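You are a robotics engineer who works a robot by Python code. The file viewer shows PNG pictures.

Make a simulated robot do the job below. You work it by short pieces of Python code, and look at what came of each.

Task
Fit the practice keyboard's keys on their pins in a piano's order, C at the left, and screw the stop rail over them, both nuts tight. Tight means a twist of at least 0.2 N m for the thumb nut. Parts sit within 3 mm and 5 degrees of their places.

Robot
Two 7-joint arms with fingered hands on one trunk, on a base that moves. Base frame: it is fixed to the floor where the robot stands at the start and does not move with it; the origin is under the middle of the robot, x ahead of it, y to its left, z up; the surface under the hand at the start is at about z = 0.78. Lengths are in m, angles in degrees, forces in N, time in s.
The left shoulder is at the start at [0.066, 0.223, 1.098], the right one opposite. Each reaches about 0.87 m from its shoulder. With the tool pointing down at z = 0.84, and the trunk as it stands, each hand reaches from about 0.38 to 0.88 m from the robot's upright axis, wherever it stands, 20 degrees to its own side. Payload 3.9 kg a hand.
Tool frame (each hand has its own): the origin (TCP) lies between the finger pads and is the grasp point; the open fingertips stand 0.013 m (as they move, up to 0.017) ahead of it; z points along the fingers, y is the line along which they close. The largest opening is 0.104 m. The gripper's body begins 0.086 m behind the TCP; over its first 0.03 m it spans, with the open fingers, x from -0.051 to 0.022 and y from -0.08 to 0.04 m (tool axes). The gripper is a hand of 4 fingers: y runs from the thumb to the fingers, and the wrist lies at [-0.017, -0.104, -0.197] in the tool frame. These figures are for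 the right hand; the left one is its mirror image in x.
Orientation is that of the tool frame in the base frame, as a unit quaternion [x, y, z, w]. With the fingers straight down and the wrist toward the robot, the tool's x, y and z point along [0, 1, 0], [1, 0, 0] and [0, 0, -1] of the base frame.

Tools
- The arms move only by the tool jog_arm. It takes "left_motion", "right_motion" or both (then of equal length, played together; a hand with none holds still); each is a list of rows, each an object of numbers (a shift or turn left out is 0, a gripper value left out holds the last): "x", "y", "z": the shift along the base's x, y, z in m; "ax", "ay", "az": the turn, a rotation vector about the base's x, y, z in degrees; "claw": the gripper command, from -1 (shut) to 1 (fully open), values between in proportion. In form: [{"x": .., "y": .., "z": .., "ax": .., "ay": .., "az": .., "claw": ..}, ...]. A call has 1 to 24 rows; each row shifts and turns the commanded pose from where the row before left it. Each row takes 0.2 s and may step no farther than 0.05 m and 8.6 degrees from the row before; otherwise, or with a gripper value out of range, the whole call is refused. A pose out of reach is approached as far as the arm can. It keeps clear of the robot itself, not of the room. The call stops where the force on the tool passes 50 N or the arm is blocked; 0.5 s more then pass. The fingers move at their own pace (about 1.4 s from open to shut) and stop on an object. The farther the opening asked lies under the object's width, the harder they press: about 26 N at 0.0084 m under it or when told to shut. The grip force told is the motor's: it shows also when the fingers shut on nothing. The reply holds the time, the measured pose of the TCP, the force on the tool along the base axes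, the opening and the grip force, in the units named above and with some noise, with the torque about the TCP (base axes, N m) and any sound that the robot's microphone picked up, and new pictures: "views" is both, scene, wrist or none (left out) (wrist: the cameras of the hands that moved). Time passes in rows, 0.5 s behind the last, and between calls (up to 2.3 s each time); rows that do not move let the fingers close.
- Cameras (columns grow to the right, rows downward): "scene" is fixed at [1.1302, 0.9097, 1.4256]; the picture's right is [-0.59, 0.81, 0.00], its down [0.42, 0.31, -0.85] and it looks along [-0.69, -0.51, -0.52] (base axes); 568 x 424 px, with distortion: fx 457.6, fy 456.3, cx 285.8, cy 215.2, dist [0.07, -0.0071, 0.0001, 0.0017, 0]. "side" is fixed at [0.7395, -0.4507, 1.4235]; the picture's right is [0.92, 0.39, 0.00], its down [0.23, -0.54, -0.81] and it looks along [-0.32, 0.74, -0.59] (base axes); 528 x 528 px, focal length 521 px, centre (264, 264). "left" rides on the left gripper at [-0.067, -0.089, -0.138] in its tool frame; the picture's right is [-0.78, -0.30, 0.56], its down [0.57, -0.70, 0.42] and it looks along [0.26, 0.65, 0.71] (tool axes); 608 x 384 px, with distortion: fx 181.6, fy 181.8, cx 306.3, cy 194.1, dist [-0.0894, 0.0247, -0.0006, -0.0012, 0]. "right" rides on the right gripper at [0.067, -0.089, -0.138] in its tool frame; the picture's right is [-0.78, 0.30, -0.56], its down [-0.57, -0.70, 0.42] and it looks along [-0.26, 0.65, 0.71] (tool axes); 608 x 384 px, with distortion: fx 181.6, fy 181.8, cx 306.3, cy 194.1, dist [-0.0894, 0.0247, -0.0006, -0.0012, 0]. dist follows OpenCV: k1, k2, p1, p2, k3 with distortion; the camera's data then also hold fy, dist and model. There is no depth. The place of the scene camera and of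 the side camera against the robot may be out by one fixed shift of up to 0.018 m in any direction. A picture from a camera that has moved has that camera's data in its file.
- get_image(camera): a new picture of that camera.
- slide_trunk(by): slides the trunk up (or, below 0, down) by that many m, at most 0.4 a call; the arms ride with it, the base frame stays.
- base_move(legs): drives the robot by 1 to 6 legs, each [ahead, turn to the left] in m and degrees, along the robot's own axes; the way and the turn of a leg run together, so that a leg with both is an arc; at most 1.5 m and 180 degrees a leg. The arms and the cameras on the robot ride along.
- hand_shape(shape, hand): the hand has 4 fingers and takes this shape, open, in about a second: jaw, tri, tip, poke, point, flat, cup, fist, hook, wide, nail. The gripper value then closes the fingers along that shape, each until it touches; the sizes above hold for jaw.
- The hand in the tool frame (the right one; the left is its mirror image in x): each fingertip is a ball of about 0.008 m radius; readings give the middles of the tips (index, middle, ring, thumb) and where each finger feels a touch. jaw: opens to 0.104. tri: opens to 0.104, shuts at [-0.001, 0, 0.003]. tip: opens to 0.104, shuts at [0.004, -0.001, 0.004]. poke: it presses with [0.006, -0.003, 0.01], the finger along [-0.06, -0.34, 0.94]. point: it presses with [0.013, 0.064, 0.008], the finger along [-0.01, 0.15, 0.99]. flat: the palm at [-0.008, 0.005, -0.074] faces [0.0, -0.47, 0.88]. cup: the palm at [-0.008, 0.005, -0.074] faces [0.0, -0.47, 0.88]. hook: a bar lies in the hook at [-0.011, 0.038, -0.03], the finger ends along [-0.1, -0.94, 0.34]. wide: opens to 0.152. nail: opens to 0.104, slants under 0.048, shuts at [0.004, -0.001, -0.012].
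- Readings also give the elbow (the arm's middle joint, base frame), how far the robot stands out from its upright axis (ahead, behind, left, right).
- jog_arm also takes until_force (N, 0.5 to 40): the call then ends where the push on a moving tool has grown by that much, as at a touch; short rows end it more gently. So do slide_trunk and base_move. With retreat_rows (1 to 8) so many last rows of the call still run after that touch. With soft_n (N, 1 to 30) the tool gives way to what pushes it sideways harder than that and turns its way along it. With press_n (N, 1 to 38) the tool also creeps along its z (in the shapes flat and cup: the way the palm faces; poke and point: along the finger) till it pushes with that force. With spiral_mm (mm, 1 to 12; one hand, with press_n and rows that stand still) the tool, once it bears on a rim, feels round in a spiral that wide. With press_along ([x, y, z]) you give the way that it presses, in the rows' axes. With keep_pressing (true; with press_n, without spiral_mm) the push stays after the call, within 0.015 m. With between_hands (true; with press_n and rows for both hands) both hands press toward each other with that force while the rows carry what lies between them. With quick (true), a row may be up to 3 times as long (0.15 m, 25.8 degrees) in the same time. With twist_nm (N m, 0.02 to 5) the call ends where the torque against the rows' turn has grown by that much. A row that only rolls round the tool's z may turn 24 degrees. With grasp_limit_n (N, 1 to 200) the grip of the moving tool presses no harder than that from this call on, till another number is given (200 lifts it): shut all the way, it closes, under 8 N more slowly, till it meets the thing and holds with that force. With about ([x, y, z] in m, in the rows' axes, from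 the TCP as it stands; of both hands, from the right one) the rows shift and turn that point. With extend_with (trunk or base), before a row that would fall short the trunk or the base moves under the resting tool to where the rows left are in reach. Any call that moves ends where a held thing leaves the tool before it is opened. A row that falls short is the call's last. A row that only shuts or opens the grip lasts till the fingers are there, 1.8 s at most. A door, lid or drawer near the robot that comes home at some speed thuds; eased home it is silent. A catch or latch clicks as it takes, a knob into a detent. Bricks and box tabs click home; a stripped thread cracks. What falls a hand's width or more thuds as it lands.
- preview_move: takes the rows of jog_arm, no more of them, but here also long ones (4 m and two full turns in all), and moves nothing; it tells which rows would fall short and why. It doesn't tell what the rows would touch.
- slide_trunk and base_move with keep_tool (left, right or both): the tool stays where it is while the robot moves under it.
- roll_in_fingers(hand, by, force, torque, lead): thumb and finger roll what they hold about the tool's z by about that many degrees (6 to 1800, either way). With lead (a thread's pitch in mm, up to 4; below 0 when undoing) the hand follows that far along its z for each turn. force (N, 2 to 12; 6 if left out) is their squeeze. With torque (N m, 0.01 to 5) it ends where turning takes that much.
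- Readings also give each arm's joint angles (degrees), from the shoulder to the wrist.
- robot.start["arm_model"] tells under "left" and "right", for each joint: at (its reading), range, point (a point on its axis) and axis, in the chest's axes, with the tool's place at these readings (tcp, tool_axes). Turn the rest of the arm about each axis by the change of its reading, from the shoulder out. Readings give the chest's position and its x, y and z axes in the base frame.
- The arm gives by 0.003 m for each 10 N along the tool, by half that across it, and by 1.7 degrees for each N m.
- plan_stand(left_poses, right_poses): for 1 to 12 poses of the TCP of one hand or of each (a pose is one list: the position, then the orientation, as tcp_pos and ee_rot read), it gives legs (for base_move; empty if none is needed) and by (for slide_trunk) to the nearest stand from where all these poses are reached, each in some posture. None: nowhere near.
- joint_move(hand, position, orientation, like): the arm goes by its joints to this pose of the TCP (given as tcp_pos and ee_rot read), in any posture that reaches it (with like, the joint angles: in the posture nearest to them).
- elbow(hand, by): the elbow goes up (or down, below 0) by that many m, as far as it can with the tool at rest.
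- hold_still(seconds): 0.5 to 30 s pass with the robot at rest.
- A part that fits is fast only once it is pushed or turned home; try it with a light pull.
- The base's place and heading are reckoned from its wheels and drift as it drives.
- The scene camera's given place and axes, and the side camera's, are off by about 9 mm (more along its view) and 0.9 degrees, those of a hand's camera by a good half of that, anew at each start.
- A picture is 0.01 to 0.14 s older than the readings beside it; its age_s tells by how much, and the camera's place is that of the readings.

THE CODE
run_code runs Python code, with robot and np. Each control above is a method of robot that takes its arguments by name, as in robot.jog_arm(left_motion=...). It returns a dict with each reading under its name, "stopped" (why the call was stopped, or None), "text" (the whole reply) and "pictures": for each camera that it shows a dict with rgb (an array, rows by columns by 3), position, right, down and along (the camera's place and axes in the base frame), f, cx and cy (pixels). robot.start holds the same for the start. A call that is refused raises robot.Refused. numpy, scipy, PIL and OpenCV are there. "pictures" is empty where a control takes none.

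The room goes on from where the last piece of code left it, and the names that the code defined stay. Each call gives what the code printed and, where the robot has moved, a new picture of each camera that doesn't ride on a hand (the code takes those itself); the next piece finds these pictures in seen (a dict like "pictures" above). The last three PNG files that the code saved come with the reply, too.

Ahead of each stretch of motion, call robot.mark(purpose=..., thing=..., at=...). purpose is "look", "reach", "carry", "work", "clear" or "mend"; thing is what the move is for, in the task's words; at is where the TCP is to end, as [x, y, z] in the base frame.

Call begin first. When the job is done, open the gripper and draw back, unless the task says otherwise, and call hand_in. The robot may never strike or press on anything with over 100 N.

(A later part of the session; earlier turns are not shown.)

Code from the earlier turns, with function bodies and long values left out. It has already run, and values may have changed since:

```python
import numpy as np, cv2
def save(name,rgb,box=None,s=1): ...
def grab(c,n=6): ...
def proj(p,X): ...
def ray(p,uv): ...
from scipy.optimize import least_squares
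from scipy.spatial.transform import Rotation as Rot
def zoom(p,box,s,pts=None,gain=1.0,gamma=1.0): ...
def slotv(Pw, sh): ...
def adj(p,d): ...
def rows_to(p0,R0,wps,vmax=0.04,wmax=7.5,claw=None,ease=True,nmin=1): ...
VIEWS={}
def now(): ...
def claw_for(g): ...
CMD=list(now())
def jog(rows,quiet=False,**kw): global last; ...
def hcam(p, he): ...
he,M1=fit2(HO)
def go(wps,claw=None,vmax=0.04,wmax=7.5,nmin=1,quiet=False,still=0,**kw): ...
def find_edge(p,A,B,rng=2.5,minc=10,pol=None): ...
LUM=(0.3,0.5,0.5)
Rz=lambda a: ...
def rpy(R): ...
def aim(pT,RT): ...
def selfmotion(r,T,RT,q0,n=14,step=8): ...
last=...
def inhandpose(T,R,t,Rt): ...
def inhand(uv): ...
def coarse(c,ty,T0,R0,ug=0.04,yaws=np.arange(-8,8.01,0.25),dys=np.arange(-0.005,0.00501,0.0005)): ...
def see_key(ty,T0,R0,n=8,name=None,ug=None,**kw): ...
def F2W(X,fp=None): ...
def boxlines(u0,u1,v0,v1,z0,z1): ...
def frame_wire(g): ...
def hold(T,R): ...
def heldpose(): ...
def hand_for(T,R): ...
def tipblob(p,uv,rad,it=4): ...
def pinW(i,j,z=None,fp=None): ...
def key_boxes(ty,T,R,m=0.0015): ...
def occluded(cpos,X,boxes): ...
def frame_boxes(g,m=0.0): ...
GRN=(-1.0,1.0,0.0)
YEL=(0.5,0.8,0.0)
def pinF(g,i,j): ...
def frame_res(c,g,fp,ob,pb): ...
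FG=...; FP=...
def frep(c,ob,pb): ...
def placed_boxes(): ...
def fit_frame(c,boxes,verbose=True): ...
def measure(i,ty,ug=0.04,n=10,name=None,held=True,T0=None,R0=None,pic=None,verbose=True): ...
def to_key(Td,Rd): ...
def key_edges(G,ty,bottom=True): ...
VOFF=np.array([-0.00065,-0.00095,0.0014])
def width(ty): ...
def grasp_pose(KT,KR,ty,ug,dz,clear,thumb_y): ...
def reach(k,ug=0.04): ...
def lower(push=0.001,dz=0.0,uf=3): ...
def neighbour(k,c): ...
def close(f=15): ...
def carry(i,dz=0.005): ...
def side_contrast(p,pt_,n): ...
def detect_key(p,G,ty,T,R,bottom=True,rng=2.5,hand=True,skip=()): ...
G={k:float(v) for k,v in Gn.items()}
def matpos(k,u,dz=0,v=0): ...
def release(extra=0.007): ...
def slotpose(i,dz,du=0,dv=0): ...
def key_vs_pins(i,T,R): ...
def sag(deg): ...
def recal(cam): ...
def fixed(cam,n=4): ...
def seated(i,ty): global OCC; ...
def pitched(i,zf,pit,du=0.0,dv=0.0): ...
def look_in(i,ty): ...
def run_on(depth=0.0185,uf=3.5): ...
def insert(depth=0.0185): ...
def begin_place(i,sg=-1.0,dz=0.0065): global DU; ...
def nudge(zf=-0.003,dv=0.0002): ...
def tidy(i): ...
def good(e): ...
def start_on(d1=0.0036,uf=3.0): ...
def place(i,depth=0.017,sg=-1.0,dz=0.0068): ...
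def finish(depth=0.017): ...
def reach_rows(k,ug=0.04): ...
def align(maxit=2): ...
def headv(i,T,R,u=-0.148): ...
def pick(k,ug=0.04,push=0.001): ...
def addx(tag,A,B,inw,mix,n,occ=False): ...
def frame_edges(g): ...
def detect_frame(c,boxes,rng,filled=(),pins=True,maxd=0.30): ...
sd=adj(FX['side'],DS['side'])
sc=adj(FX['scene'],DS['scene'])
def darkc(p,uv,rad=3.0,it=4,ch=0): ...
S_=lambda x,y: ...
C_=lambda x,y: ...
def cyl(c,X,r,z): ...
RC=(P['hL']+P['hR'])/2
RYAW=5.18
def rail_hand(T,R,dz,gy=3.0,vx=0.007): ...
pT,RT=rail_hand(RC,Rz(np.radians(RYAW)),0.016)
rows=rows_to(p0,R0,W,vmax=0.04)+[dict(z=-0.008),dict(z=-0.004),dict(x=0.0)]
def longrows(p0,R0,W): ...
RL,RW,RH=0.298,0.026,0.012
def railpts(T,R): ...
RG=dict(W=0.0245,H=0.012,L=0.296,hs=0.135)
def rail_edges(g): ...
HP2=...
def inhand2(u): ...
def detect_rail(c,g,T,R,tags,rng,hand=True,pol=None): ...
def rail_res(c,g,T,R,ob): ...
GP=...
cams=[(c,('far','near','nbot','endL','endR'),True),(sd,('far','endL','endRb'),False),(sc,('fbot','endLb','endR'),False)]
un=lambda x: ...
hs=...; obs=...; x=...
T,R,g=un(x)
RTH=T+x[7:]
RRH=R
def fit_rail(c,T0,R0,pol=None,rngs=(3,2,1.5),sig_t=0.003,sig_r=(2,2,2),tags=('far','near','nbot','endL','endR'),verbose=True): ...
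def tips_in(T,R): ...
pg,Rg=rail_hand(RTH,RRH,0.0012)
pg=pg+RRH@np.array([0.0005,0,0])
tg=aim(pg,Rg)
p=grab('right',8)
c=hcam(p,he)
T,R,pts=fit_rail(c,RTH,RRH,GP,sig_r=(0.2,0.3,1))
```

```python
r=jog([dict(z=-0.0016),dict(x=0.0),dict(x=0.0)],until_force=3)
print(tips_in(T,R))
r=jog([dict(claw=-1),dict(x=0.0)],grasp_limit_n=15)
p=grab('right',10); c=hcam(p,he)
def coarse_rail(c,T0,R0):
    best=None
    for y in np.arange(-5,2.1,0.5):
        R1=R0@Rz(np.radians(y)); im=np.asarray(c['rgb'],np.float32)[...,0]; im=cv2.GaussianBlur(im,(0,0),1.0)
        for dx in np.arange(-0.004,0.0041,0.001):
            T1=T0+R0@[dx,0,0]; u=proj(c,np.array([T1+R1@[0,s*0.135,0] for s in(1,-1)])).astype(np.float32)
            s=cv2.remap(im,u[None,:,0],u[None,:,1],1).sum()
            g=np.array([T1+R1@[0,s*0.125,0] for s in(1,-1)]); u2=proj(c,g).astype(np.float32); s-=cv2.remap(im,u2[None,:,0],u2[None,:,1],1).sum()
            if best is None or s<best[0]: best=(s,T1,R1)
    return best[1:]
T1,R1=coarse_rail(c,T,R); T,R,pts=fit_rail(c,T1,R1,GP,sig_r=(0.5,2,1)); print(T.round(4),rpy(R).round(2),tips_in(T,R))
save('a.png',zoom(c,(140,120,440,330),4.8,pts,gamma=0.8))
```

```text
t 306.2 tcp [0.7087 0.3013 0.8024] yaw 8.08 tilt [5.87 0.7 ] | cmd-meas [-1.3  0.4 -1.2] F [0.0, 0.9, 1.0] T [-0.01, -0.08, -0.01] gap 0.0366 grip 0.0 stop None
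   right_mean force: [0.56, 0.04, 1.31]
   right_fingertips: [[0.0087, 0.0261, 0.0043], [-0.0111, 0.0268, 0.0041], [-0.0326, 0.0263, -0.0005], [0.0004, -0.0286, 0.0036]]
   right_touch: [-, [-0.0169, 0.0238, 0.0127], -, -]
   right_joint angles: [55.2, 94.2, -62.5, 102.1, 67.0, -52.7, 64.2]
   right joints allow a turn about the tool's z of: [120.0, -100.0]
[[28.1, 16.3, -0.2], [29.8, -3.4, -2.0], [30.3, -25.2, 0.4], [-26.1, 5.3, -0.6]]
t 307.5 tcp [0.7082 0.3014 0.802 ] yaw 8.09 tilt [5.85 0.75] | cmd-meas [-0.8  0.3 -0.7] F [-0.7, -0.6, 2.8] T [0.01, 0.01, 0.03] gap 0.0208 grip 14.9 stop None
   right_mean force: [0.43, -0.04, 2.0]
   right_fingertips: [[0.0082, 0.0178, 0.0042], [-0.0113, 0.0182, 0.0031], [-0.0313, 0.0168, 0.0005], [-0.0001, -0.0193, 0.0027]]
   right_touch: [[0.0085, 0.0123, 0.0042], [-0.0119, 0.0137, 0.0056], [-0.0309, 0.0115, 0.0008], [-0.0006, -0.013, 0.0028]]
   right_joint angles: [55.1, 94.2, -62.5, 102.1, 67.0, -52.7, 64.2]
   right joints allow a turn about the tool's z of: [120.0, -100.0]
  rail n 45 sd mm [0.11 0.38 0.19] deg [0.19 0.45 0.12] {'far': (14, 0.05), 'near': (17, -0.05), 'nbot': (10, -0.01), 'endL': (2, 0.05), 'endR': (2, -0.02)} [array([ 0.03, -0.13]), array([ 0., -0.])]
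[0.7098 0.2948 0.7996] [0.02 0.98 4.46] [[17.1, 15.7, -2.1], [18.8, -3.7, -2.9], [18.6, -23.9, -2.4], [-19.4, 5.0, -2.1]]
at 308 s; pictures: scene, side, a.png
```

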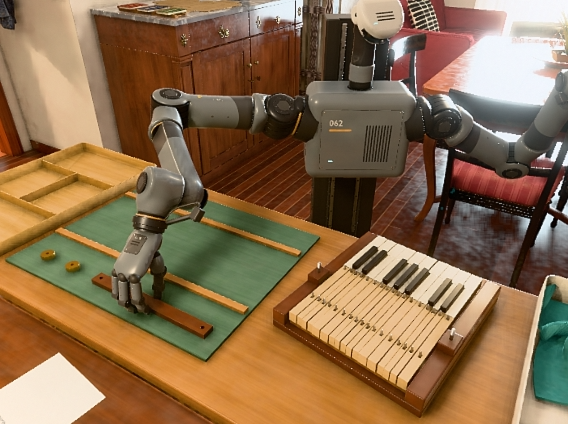

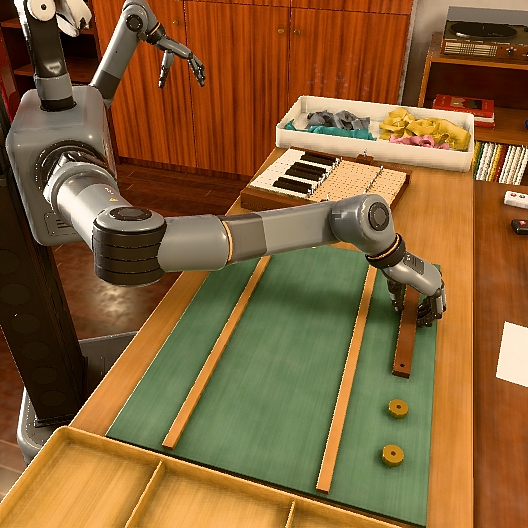

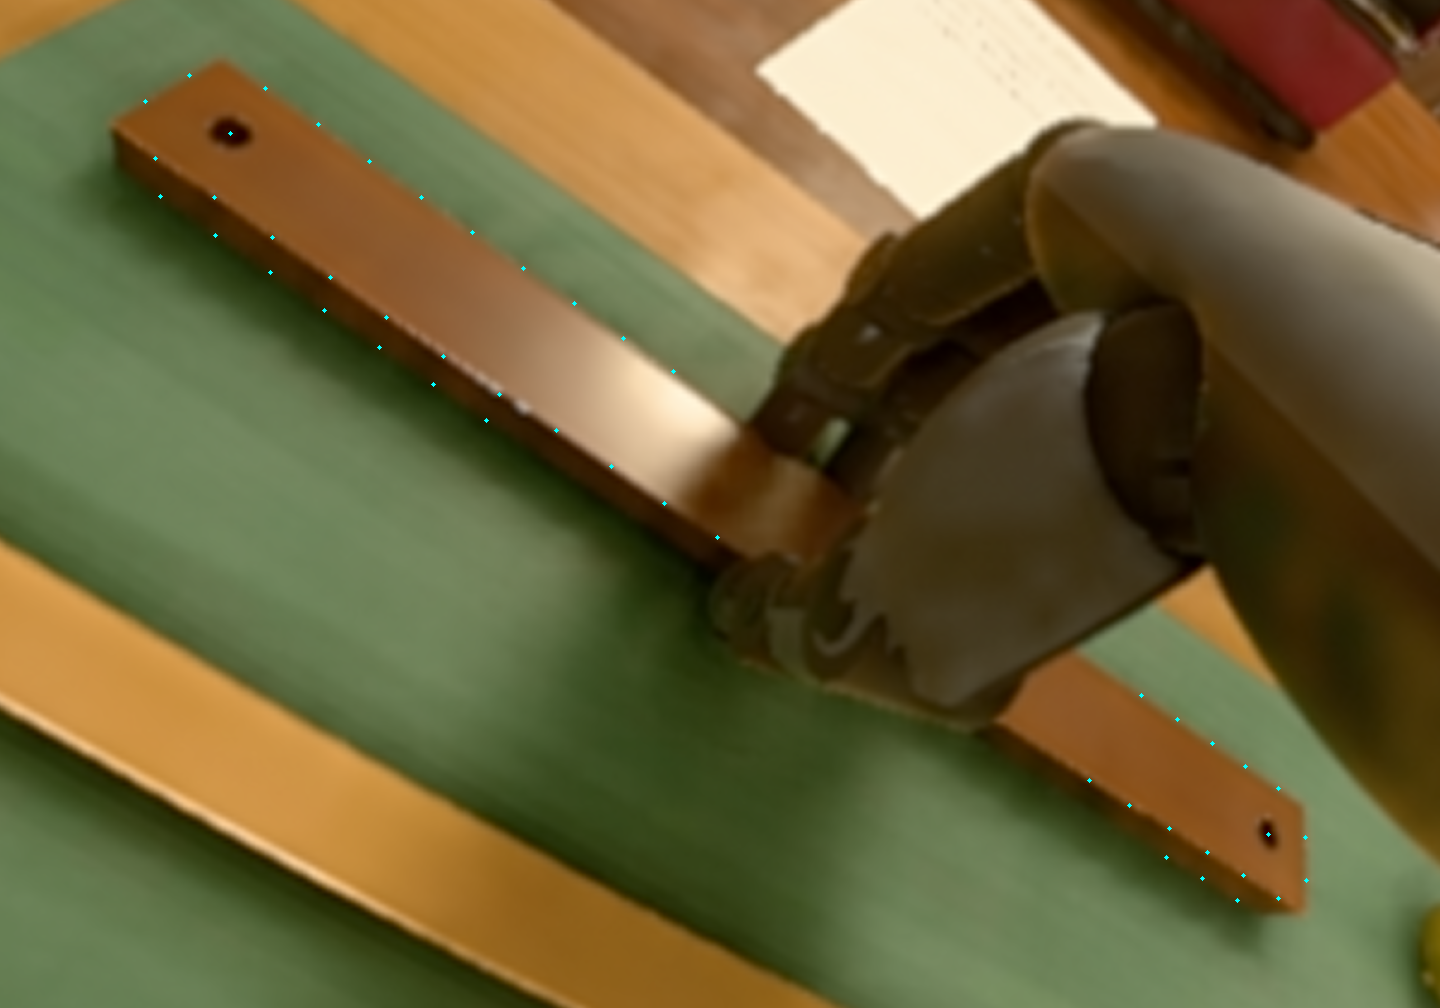

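```python
hold(T,R)
ZS=0.861
def railpose(gap,du=0,dv=0,tiltx=0.0):
    """rail over the studs with its underside 'gap' above the stud tips"""
    return F2W([0.055+du,dv,ZS+gap+RG['H']]),Rz(FP[2])@Rot.from_euler('x',tiltx,degrees=True).as_matrix()
pe,Re=hand_for(*railpose(0.022)); pe=pe+[0,0,0.001]
robot.mark(purpose='carry',thing='stop rail to its studs',at=[float(v) for v in pe-[0,0,0.045]])
p0,R0=CMD[0].copy(),CMD[1].copy(); mid=Rot.from_matrix([R0,Re]).mean().as_matrix()
W=[(p0+[0,0,0.02],R0),(np.array([p0[0]-0.02,p0[1]+0.03,0.875]),R0),(np.array([0.60,0.50,0.912]),mid),(pe+[0.012,-0.02,0.012],Re),(pe,Re)]
rows=[dict(z=0.004)]+rows_to(p0+[0,0,0.004],R0,W,vmax=0.032)+[dict(x=0.0)]; print(len(rows))
r=robot.preview_move(right_motion=rows); print(r['text'][:80])
r=jog(rows)
p=grab('right',16); c=hcam(p,he); VIEWS['r1']=p
T0,R0=heldpose()
save('a.png',zoom(c,(100,60,480,384),3.8,proj(c,np.array([T0+R0@[0,s*0.135,0] for s in (1,-1)]+[F2W([0.055,s*0.135,ZS]) for s in(1,-1)])),gamma=0.8))
```

```text
18
every row is in reach
right fingertips at the last pose, as now bent (base frame
t 311.5 tcp [0.4887 0.6819 0.8953] yaw -0.43 tilt [ 5.73 -1.15] | cmd-meas [-0.6  1.8  2.3] F [-0.4, 0.0, -0.8] T [0.01, -0.03, 0.01] gap 0.0205 grip 15.3 stop None
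   right_fingertips: [[0.0083, 0.0187, 0.0043], [-0.0116, 0.0172, 0.0048], [-0.0313, 0.0168, 0.0005], [-0.0001, -0.0193, 0.0027]]
   right_touch: [[0.0097, 0.0137, 0.0037], [-0.0113, 0.0115, 0.003], [-0.0289, 0.011, 0.0018], [-0.0011, -0.0131, 0.003]]
   right_joint angles: [89.8, 36.8, -70.4, 87.8, 56.9, -97.8, 103.5]
   right joints allow a turn about the tool's z of: [60.0, -150.0]
at 312 s; pictures: scene, side, a.png
```

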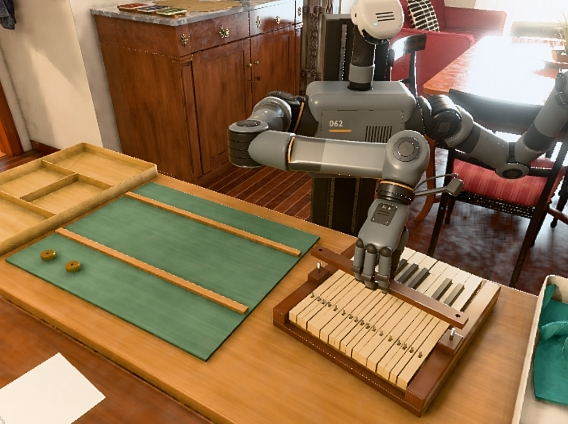

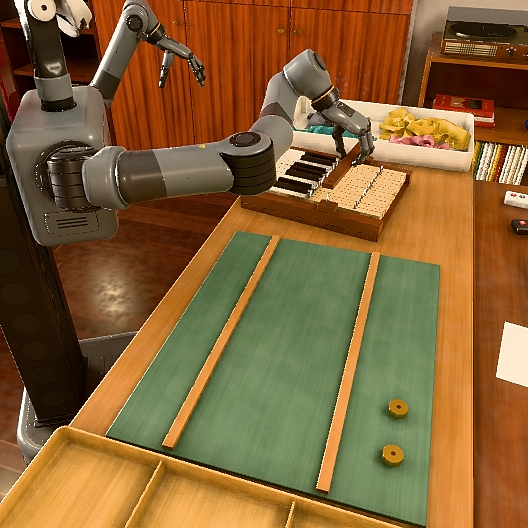

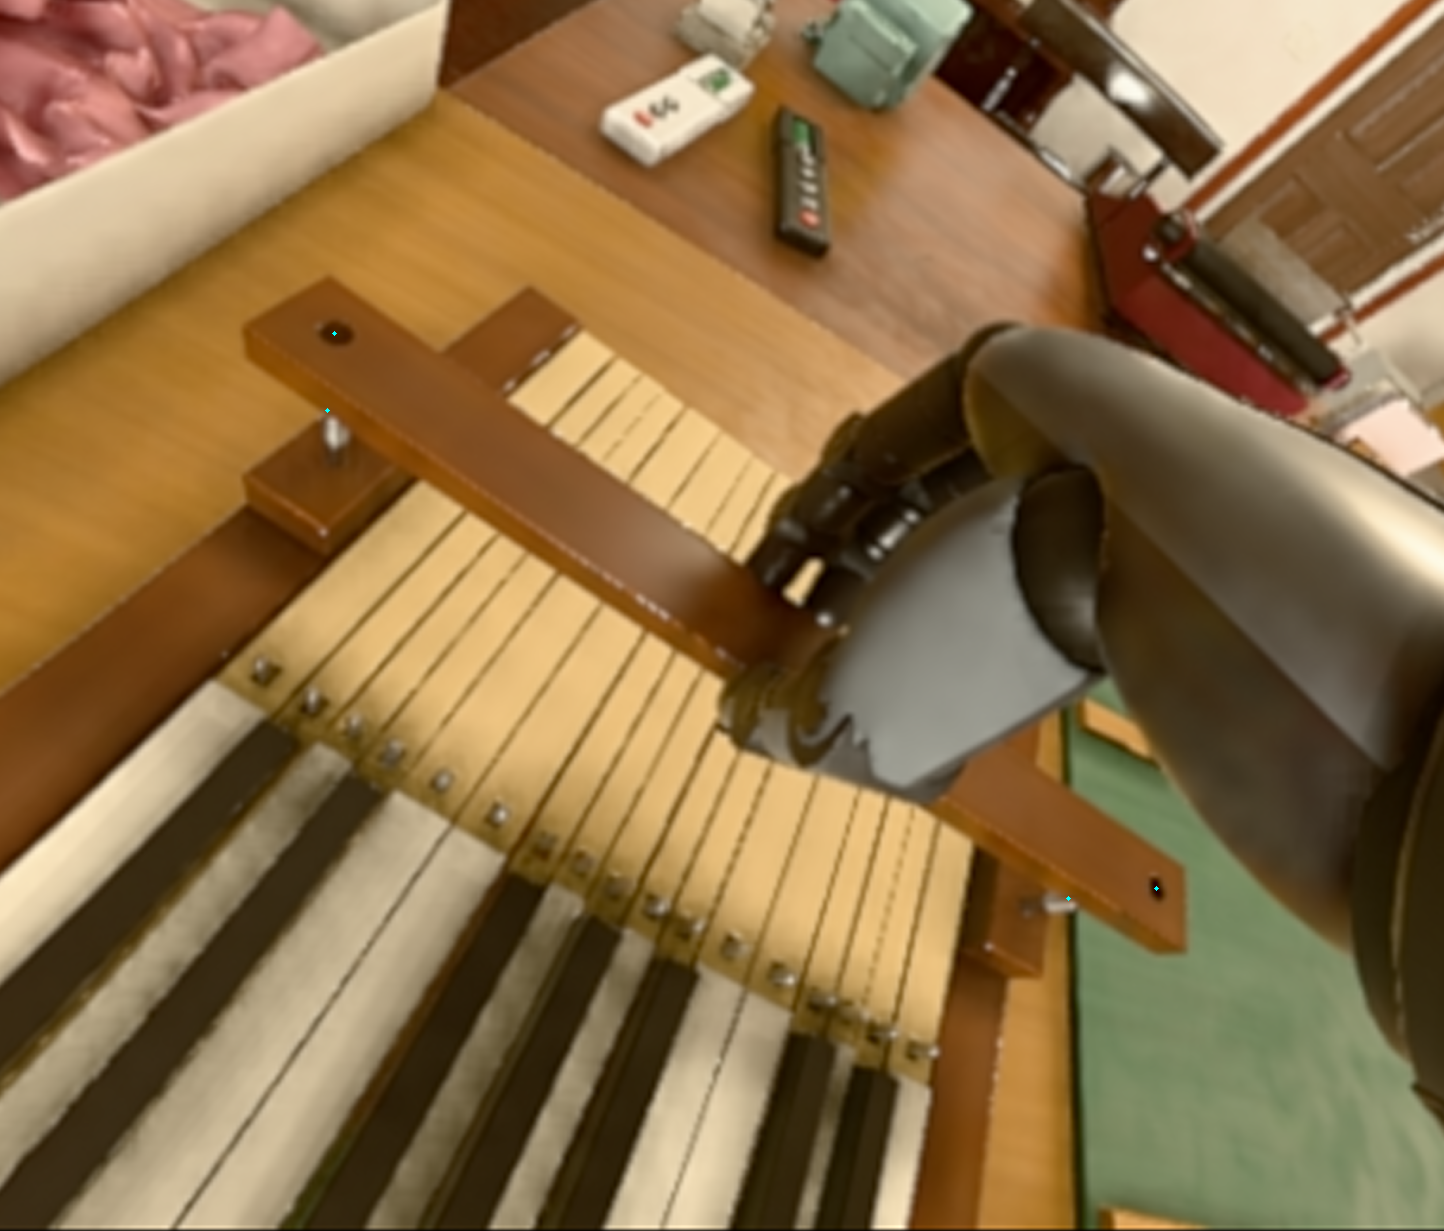

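```python
SV=slotv(FG['Pw'],FG['sh']); ORDER='CbDbECbDbDbECbDbE'
KW={'C':G['wW'],'E':G['wW'],'D':G['wN'],'b':G['wB']}
FE=[]
def addf(tag,A,B,inw,mix,n):
    A=np.array(A,float);B=np.array(B,float)
    for i in range(n): FE.append((tag,A+(B-A)*i/n,A+(B-A)*(i+1)/n,None if inw is None else np.array(inw,float),mix))
addf('oL',(-0.06,0.1492,0.82),(0.02,0.1492,0.82),(0,1,0),YEL,6); addf('oL',(0.145,0.1492,0.82),(0.175,0.1492,0.82),(0,1,0),YEL,2)
addf('oR',(-0.06,-0.1491,0.82),(0.025,-0.1491,0.82),(0,-1,0),YEL,6)
addf('cB',(0.18,0.124,0.82),(0.18,0.145,0.82),(1,0,0),YEL,2)
addf('kL',(-0.004,0.1167,0.8253),(0.04,0.1167,0.8253),(0,-1,0),LUM,4); addf('kL',(0.135,0.1167,0.8253),(0.165,0.1167,0.8253),(0,-1,0),LUM,2); addf('kL',(-0.06,0.1167,0.827),(-0.012,0.1167,0.827),(0,-1,0),LUM,4)
addf('kRt',(0.004,-0.1167,0.8253),(0.06,-0.1167,0.8253),(0,1,0),LUM,4); addf('kRt',(-0.06,-0.1167,0.827),(-0.012,-0.1167,0.827),(0,1,0),LUM,4)
for i in range(17):
    w=KW[ORDER[i]]/2-0.0015
    addf('rear',(0.170,SV[i]-w,0.8253),(0.170,SV[i]+w,0.8253),(-1,0,0),LUM,1)
    if ORDER[i] in 'CE': addf('plate',(G['uP'],SV[i]-w,0.827),(G['uP'],SV[i]+w,0.827),(-1,0,0),(0,0,1.),1)
    if i<16:
        v=((SV[i]-KW[ORDER[i]]/2)+(SV[i+1]+KW[ORDER[i+1]]/2))/2
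        addf('gap',(0.015,v,0.8251),(0.045,v,0.8251),None,None,2)
addf('blO',(0.039,0.149,0.838),(0.071,0.149,0.838),(0,1,0),YEL,2); addf('blO',(0.039,-0.149,0.838),(0.06,-0.149,0.838),(0,-1,0),YEL,2)
def find_line(p,A,B,rng):
    uv=proj(p,A+np.outer(np.linspace(0,1,11),B-A)); d=uv[-1]-uv[0]; n=np.array([-d[1],d[0]])/np.linalg.norm(d); s=np.arange(-rng-1.5,rng+1.501,0.125)
    if uv.min()<4 or uv[:,1].max()>379: return None
    Gd=uv[:,None,:]+s[None,:,None]*n
    pr=cv2.remap(np.asarray(p['rgb'],np.float32).mean(2),Gd[...,0].astype(np.float32),Gd[...,1].astype(np.float32),cv2.INTER_CUBIC).mean(0)
    m=(pr[:-24]+pr[24:])/2-pr[12:-12]; ss=s[12:-12]; i=np.argmax(m)
    if m[i]<8 or i in(0,len(m)-1): return None
    w=np.clip(m-0.5*m[i],0,None)*(np.abs(ss-ss[i])<1.2); return uv[5]+n*(w*ss).sum()/w.sum(),n,m[i]
def detect_F(c,boxes,rng,E):
    ob=[]
    for i,(tag,A,B,inw,mix) in enumerate(E):
        a,b=F2W(A),F2W(B)
        if any(inhand2(proj(c,x)) or (boxes and occluded(c['position'],x,boxes)) for x in (a,b)): continue
        e=find_line(c,a,b,rng) if inw is None else find_edge(c,a,b,rng,8,(F2W((A+B)/2+inw*0.003),mix))
        if e is not None: ob.append((i,tag,e[0],e[1]))
    return ob
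def F_res(c,ob,E):
    uv=proj(c,F2W(np.array([(E[o[0]][1]+E[o[0]][2])/2 for o in ob]))); return np.array([(u-o[2])@o[3] for u,o in zip(uv,ob)])
def fit_F(c,boxes,E,verbose=True,d0=None,sig=0.35,rngs=(3.5,2,1.5)):
    d=np.zeros(6) if d0 is None else d0.copy()
    for rng in rngs:
        ob=detect_F(adj(c,d),boxes,rng,E)
        S=least_squares(lambda d:np.r_[F_res(adj(c,d),ob,E)/sig,d[:3]/0.0025,d[3:]/0.003],d,x_scale=0.001,loss='soft_l1' if rng>3 else 'cauchy'); d=S.x
    if verbose:
        r_=F_res(adj(c,d),ob,E); sdv=np.sqrt(np.diag(np.linalg.inv(S.jac.T@S.jac)))
        print('  frame n',len(ob),'corr',(d[:3]*1000).round(2),np.degrees(d[3:]).round(2),'sd',(sdv[:3]*1000).round(2),np.degrees(sdv[3:]).round(2),{t:(sum(o[1]==t for o in ob),round(float(np.median([a for a,o in zip(r_,ob) if o[1]==t])),2)) for t in dict.fromkeys(o[1] for o in ob)})
    return d,ob
def rail_box(T,R,m=0.003): return [(T,R,np.array([-RG['W']/2-m,-RG['L']/2-m,-RG['H']-m]),np.array([RG['W']/2+m,RG['L']/2+m,m]))]
WP={'far':((1,0,0),YEL),'nbot':((-1,0,0),YEL),'endL':((0,1,0),YEL),'endR':((0,-1,0),GRN)}
T,R,pts=fit_rail(c,T0,R0,WP,tags=('far','nbot','endL','endR'),sig_r=(1.5,0.7,1.5))
print('in hand shift',((T-T0)*1000).round(2),rpy(R0.T@R).round(2))
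d,fo=fit_F(c,rail_box(T,R),FE); c2=adj(c,d); Rd=Rot.from_rotvec(d[3:]).as_matrix(); T2=c2['position']+Rd@(T-c['position']); R2=Rd@R
def rail_vs(T,R): return np.array([Rz(FP[2]).T@(T+R@np.array([0,s*0.135,-RG['H']])-F2W([STUD[k][0],STUD[k][1],ZS])) for k,s in enumerate((1,-1))])*1000,rpy(Rz(FP[2]).T@R)
STUD=[(0.055,0.135),(0.055,-0.135)]
print(rail_vs(T2,R2))
save('a.png',zoom(c2,(100,100,440,384),4.2,pts+[o[2] for o in fo]+list(proj(c2,np.array([F2W(pinF(FG,i,0)) for i in range(17)]))),gamma=0.8))
ims=[]
for k in (0,1):
    X=F2W([*STUD[k],ZS]); u=proj(c2,X-[0,0,0.011]); w=18; b=(int(u[0])-w,int(u[1])-w,int(u[0])+w,int(u[1])+w)
    ims+=[zoom(c2,b,16,gamma=0.7),zoom(c2,b,16,np.vstack([cyl(c2,X,0.003,ZS),cyl(c2,X,0.003,0.838),cyl(c2,X,0.003,0.847)[::2]]),gamma=0.7)]
save('b.png',np.vstack([np.hstack(ims[:2]),np.hstack(ims[2:])]))
```

```text
rail n 28 sd mm [0.18 0.59 0.28] deg [0.28 1.03 0.2 ] {'far': (12, 0.08), 'nbot': (12, -0.23), 'endL': (2, 0.09), 'endR': (2, 0.13)} [array([ 0.03, -0.4 ]), array([-0.06, -0.03])]
in hand shift [ 0.72  1.4  -0.72] [-0.83  1.6  -0.67]
  frame n 69 corr [-1.25  1.58 -1.86] [ 0.29 -0.24 -0.18] sd [0.59 0.61 0.31] [0.13 0.15 0.1 ] {'oL': (8, -0.11), 'oR': (3, 1.22), 'cB': (2, 0.39), 'kL': (10, 0.26), 'kRt': (6, -0.08), 'rear': (6, -0.03), 'plate': (6, 0.01), 'gap': (27, -0.02), 'blO': (1, -1.34)}
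(array([[ 1.78986148,  1.55372338, 16.82077728],
       [-1.42892451,  1.5875362 , 19.63097239]]), array([-0.59651469,  1.33534302, -0.69700248]))
at 312 s; pictures: a.png, b.png
```

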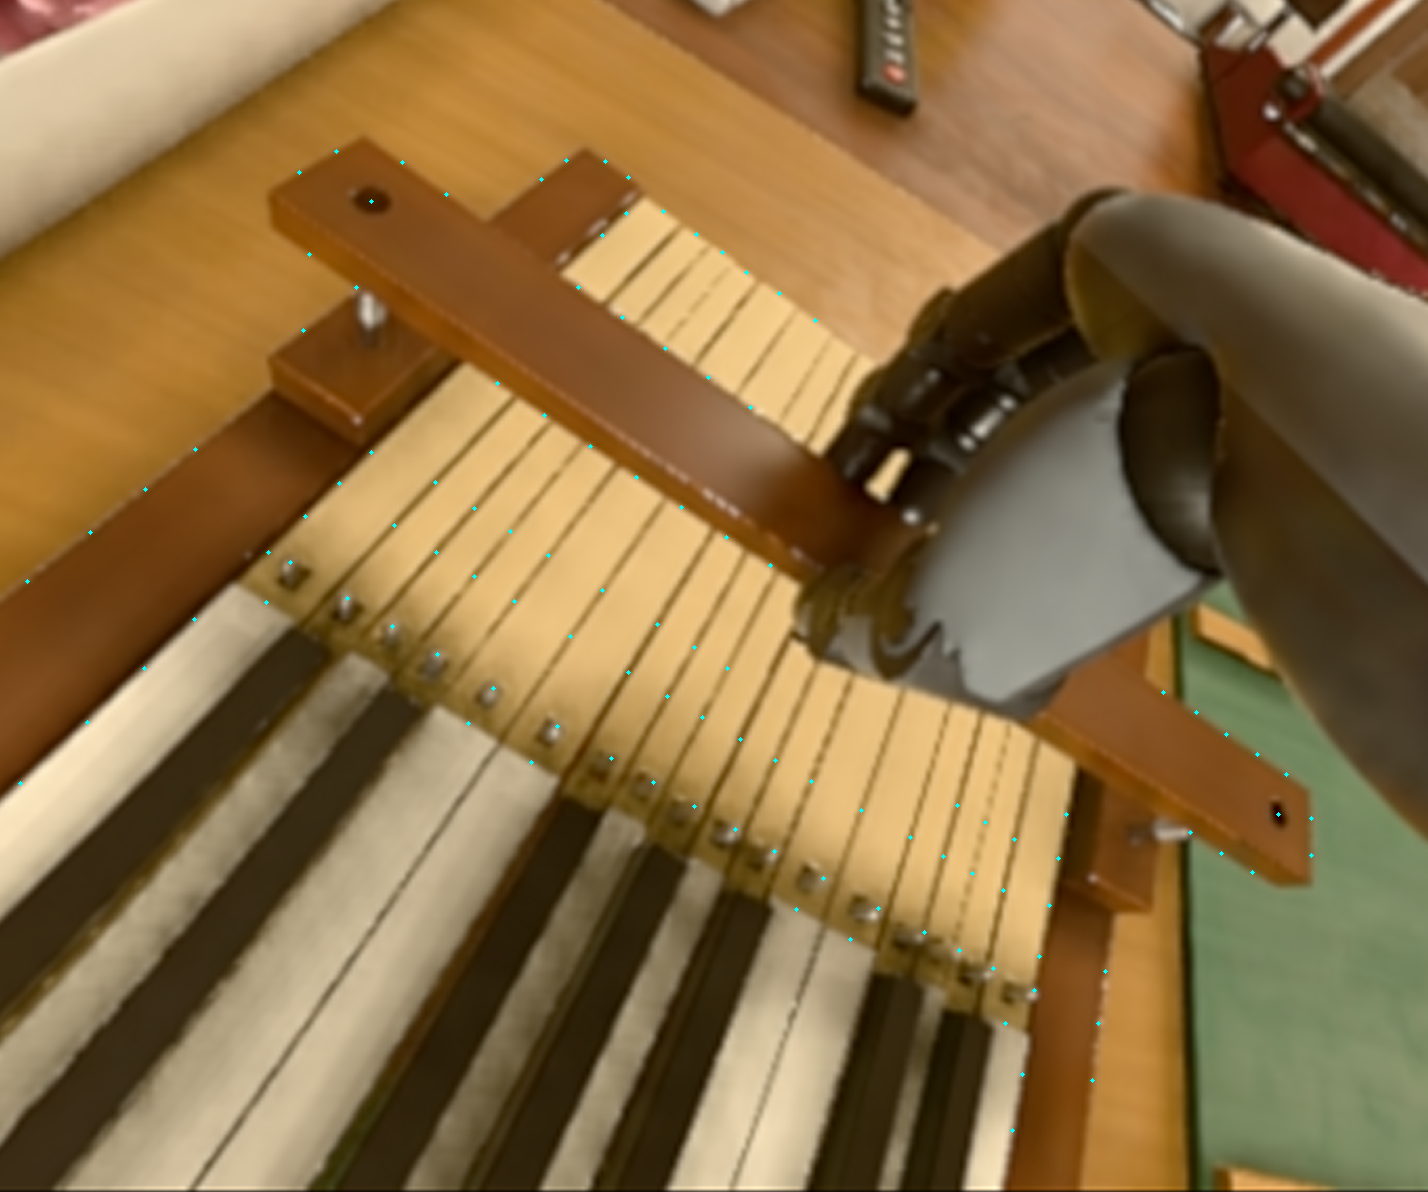

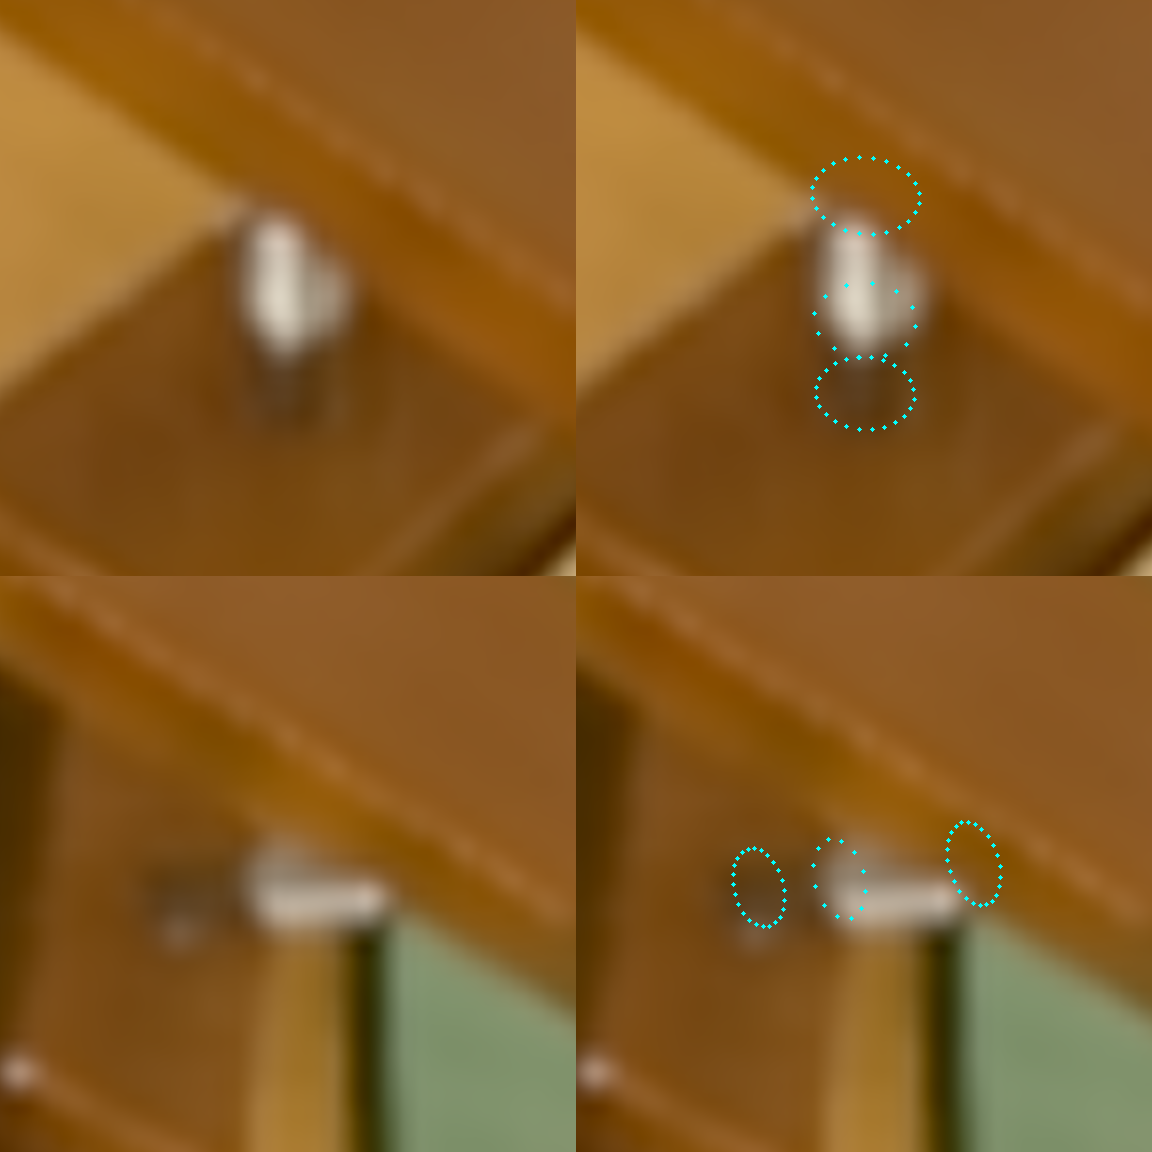

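```python
sd1=fixed('side',12); sc1=fixed('scene',12)
Th,Rh=c2['position']+Rd@(T0-c['position']),Rd@R0
print('by the grip only',rail_vs(Th,Rh))
def rp(T,R): return np.array([T+R@np.array(q) for q in [(0,0.135,0),(0,-0.135,0)]+[(sx*RG['W']/2,sy*RG['L']/2,z) for sx in(-1,1) for sy in(-1,1) for z in(0,-RG['H'])]])
ims=[]
for cc,k,w in [(sc1,0,20),(sc1,1,20),(sd1,1,20),(sd1,0,20)]:
    X=F2W([*STUD[k],ZS]); u=proj(cc,X+[0,0,0.006]); b=(int(u[0])-w,int(u[1])-w,int(u[0])+w,int(u[1])+w)
    ims.append(np.vstack([zoom(cc,b,9.5,gamma=0.7),zoom(cc,b,9.5,np.vstack([proj(cc,rp(Th,Rh)),cyl(cc,X,0.003,ZS)[::2],cyl(cc,X,0.003,0.838)[::2]]),gamma=0.7)]))
save('a.png',np.hstack(ims))
ims=[]
for s in (1,-1):
    X=Th+Rh@[0,s*0.135,0]; u=proj(c2,X); w=22; b=(int(u[0])-w,int(u[1])-w,int(u[0])+w,int(u[1])+w)
    ims+=[zoom(c2,b,14,gamma=0.7),zoom(c2,b,14,np.vstack([cyl(c2,X,0.0035,X[2]),proj(c2,rp(Th,Rh))]),gamma=0.7)]
save('b.png',np.vstack([np.hstack(ims[:2]),np.hstack(ims[2:])]))
```

```text
by the grip only (array([[-0.05997155,  0.27382263, 19.48656706],
       [-0.1977943 ,  0.27609342, 18.38782973]]), array([ 0.2331625 , -0.2681641 , -0.03033842]))
at 312 s; pictures: a.png, b.png
```

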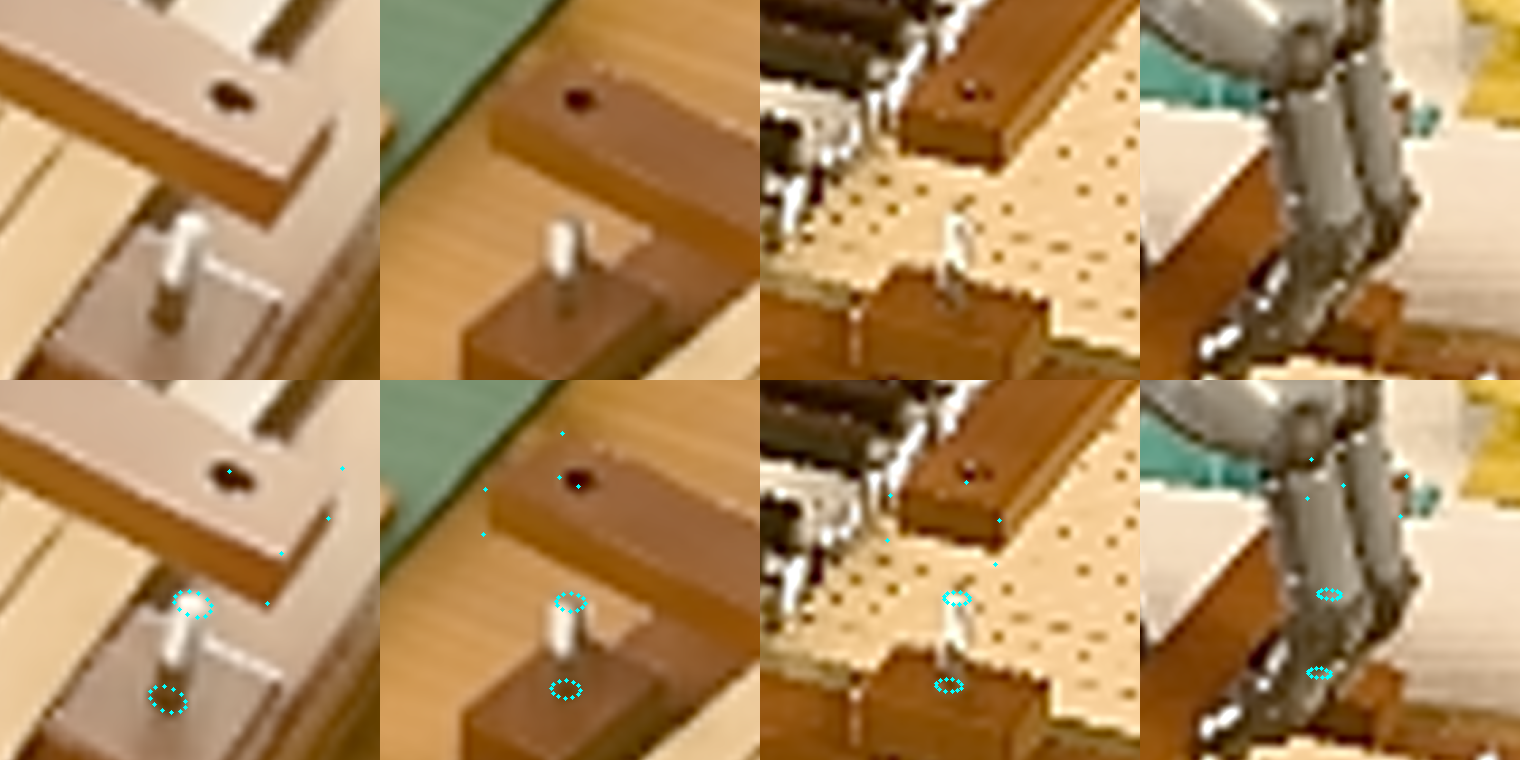

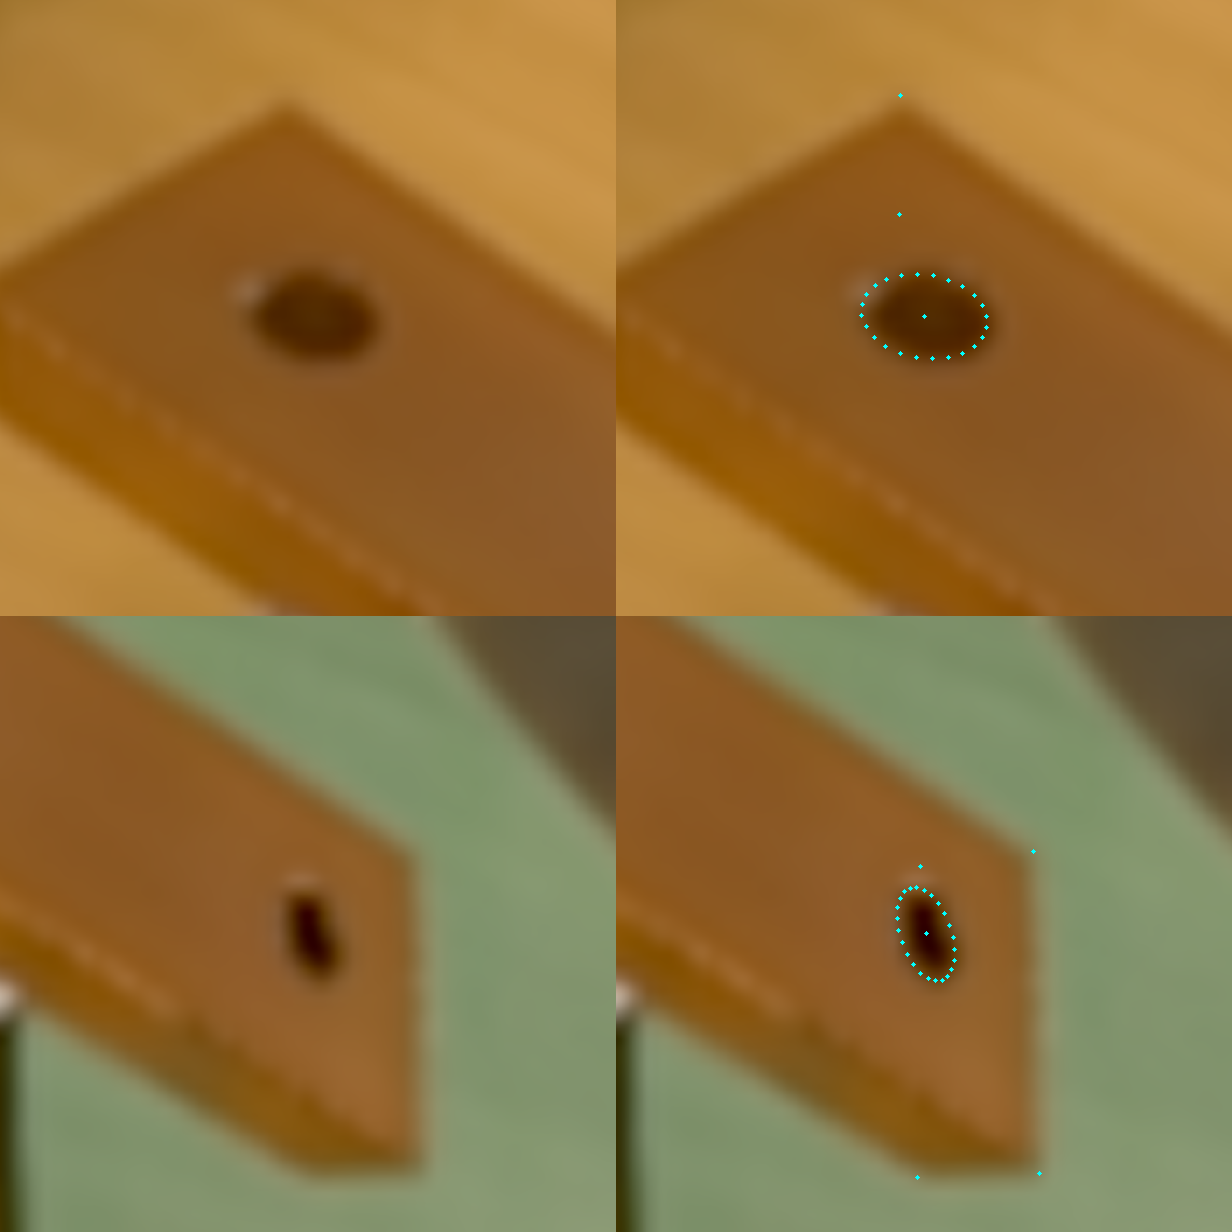

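```python
def prof(c,X,z0,z1,w=6):
    """mean colour across a vertical piece, against the sideways offset in mm"""
    v=X[:2]-c['position'][:2]; v=v/np.linalg.norm(v); n=np.array([v[1],-v[0],0])
    s=np.arange(-w,w+0.01,0.25)/1000; zs=np.linspace(z0,z1,9)
    Q=np.array([X[0],X[1],0])+s[None,:,None]*n+np.array([0,0,1.])*zs[:,None,None]
    uv=proj(c,Q).astype(np.float32); return s*1000,cv2.remap(np.asarray(c['rgb'],np.float32),uv[...,0],uv[...,1],cv2.INTER_CUBIC).mean(0),n
import matplotlib; matplotlib.use('Agg'); import matplotlib.pyplot as plt
fig,ax=plt.subplots(2,5,figsize=(17,7))
for j,(nm,cc,k) in enumerate([('scene L',sc,0),('scene R',sc,1),('side R',sd,1),('hand L',c2,0),('hand R',c2,1)]):
    X=F2W([*STUD[k],ZS])
    for i,(z0,z1) in enumerate([(0.851,0.857) if 'hand' not in nm else (0.848,0.851),(0.839,0.844) if 'hand' not in nm else (0.837,0.840)]):
        s,pr,n=prof(cc,X,z0,z1,7)
        for ch,col in enumerate('rgb'): ax[i,j].plot(s,pr[:,ch],col)
        ax[i,j].plot(s,pr[:,0]-pr[:,2],'k'); ax[i,j].set_title(nm+' n=%s'%n[:2].round(2)); ax[i,j].grid(); ax[i,j].set_xticks(range(-7,8))
plt.tight_layout(); plt.savefig('a.png',dpi=85)
```

```text
Traceback (most recent call last):
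  File "code123", line 7, in <module>
    import matplotlib; matplotlib.use('Agg'); import matplotlib.pyplot as plt
    ^^^^^^^^^^^^^^^^^
ModuleNotFoundError: No module named 'matplotlib'
at 312 s; pictures: none, as the robot has not moved
```

```python
def upright(c,X,z0,z1,w=0.008,res=0.00005):
    v=X[:2]-c['position'][:2]; v=v/np.linalg.norm(v); n=np.array([v[1],-v[0],0])
    s=np.arange(-w,w,res); zs=np.arange(z1,z0,-res)
    Q=np.array([X[0],X[1],0])+s[None,:,None]*n+np.array([0,0,1.])*zs[:,None,None]
    uv=proj(c,Q).astype(np.float32); im=cv2.remap(np.asarray(c['rgb'],np.float32),uv[...,0],uv[...,1],cv2.INTER_CUBIC)
    im=(255*(im.clip(0,255)/255)**0.7).astype(np.uint8).copy()
    for x in (-0.003,0,0.003):
        for y in range(0,len(zs),20): cv2.circle(im,(int((x+w)/res),y),1,(0,255,255),-1)
    for z in (0.838,0.85,0.861): cv2.line(im,(0,int((z1-z)/res)),(30,int((z1-z)/res)),(0,255,255),1)
    return im,n
ims=[]
for nm,cc,k in [('scene L',sc,0),('scene R',sc,1),('side R',sd,1),('hand L',c2,0),('hand R',c2,1)]:
    im,n=upright(cc,F2W([*STUD[k],ZS]),0.830,0.870,0.0075); cv2.putText(im,nm,(5,20),0,0.6,(0,0,255),2); ims.append(im); print(nm,n.round(2))
save('a.png',np.hstack(ims))
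```

```text
scene L [-0.15  0.99  0.  ]
scene R [-0.5   0.86  0.  ]
side R [0.97 0.24 0.  ]
hand L [ 0.6 -0.8  0. ]
hand R [-0.92 -0.39  0.  ]
at 312 s; pictures: a.png
```

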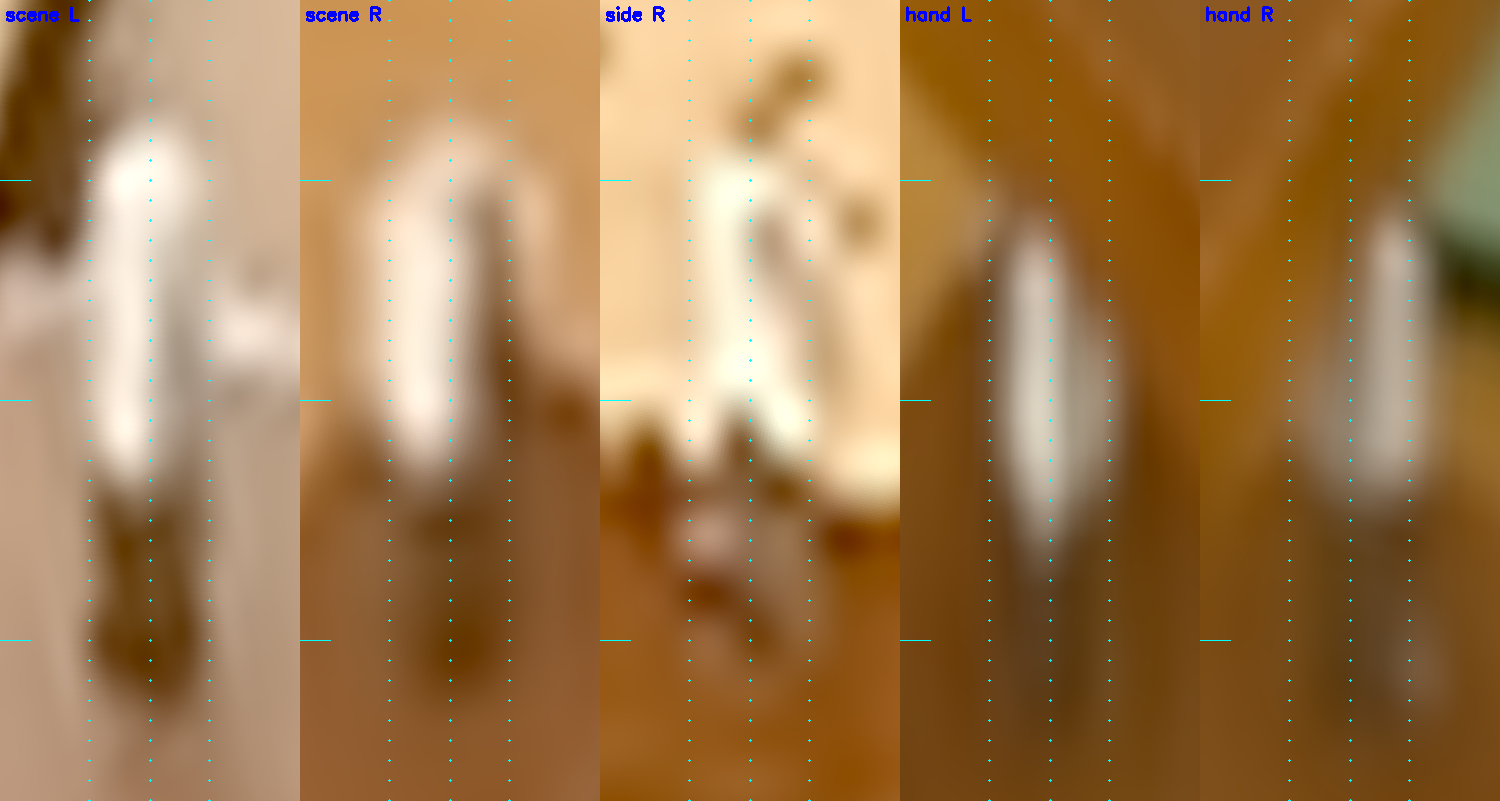

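```python
OFFS={('scene',0):-0.2,('scene',1):-0.3,('side',1):0.2}
def lateral(c,uv,k):
    X=F2W([*STUD[k],ZS]); v=X[:2]-c['position'][:2]; D=np.linalg.norm(v); v/=D; n=np.array([v[1],-v[0]])
    r_=ray(c,uv); t=D/(r_[:2]@v); return (r_[:2]@n)*t*1000,Rz(FP[2])[:2,:2].T@n,(c['position'][2]+r_[2]*t)
def holes_fixed(T,R,sc1,sd1):
    out=[]
    for nm,cc,k in [('scene',sc1,0),('scene',sc1,1),('side',sd1,1)]:
        s=(1,-1)[k]; u0=proj(cc,T+R@[0,s*0.135,0]); out.append((nm,cc,k,darkc(cc,u0,3.3 if nm=='scene' else 2.8),u0))
    return out
hf=holes_fixed(T2,R2,sc1,sd1)
rowsA=[];rhs=[]
for nm,cc,k,uv,u0 in hf:
    l,n,z=lateral(cc,uv,k); l-=OFFS[(nm,k)]; print(nm,k,(uv-u0).round(2),'lat',round(l,2),n.round(2),'z',round(z,4))
    rowsA.append([n[0]*(k==0),n[0]*(k==1),n[1]]); rhs.append(l)
for k,off in ((0,0.5),(1,1.0)):
    s=(1,-1)[k]; uv=darkc(c2,proj(c2,T2+R2@[0,s*0.135,0]),5.5 if s>0 else 4); l,n,z=lateral(c2,uv,k); l-=off; print('hand',k,'lat',round(l,2),n.round(2),'z',round(z,4))
    rowsA.append([n[0]*(k==0),n[0]*(k==1),n[1]]); rhs.append(l)
A=np.array(rowsA); w=np.array([1,1,0.5,1.3,1.3]); sol=np.linalg.lstsq(A*w[:,None],np.array(rhs)*w,rcond=None)[0]; print('uL,uR,v',sol.round(2),'res',(A@sol-rhs).round(2))
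```

```text
scene 0 [ 0.13 -1.72] lat 0.91 [-0.22  0.97] z 0.8906
scene 1 [-0.86 -0.15] lat 0.68 [-0.56  0.83] z 0.8921
side 1 [0.86 0.01] lat 1.08 [0.95 0.31] z 0.8931
hand 0 lat -0.41 [ 0.66 -0.75] z 0.8916
hand 1 lat -0.68 [-0.89 -0.46] z 0.8906
uL,uR,v [0.55 0.31 1.04] res [-0.02 -0.   -0.46 -0.   -0.07]
at 312 s; pictures: none, as the robot has not moved
```

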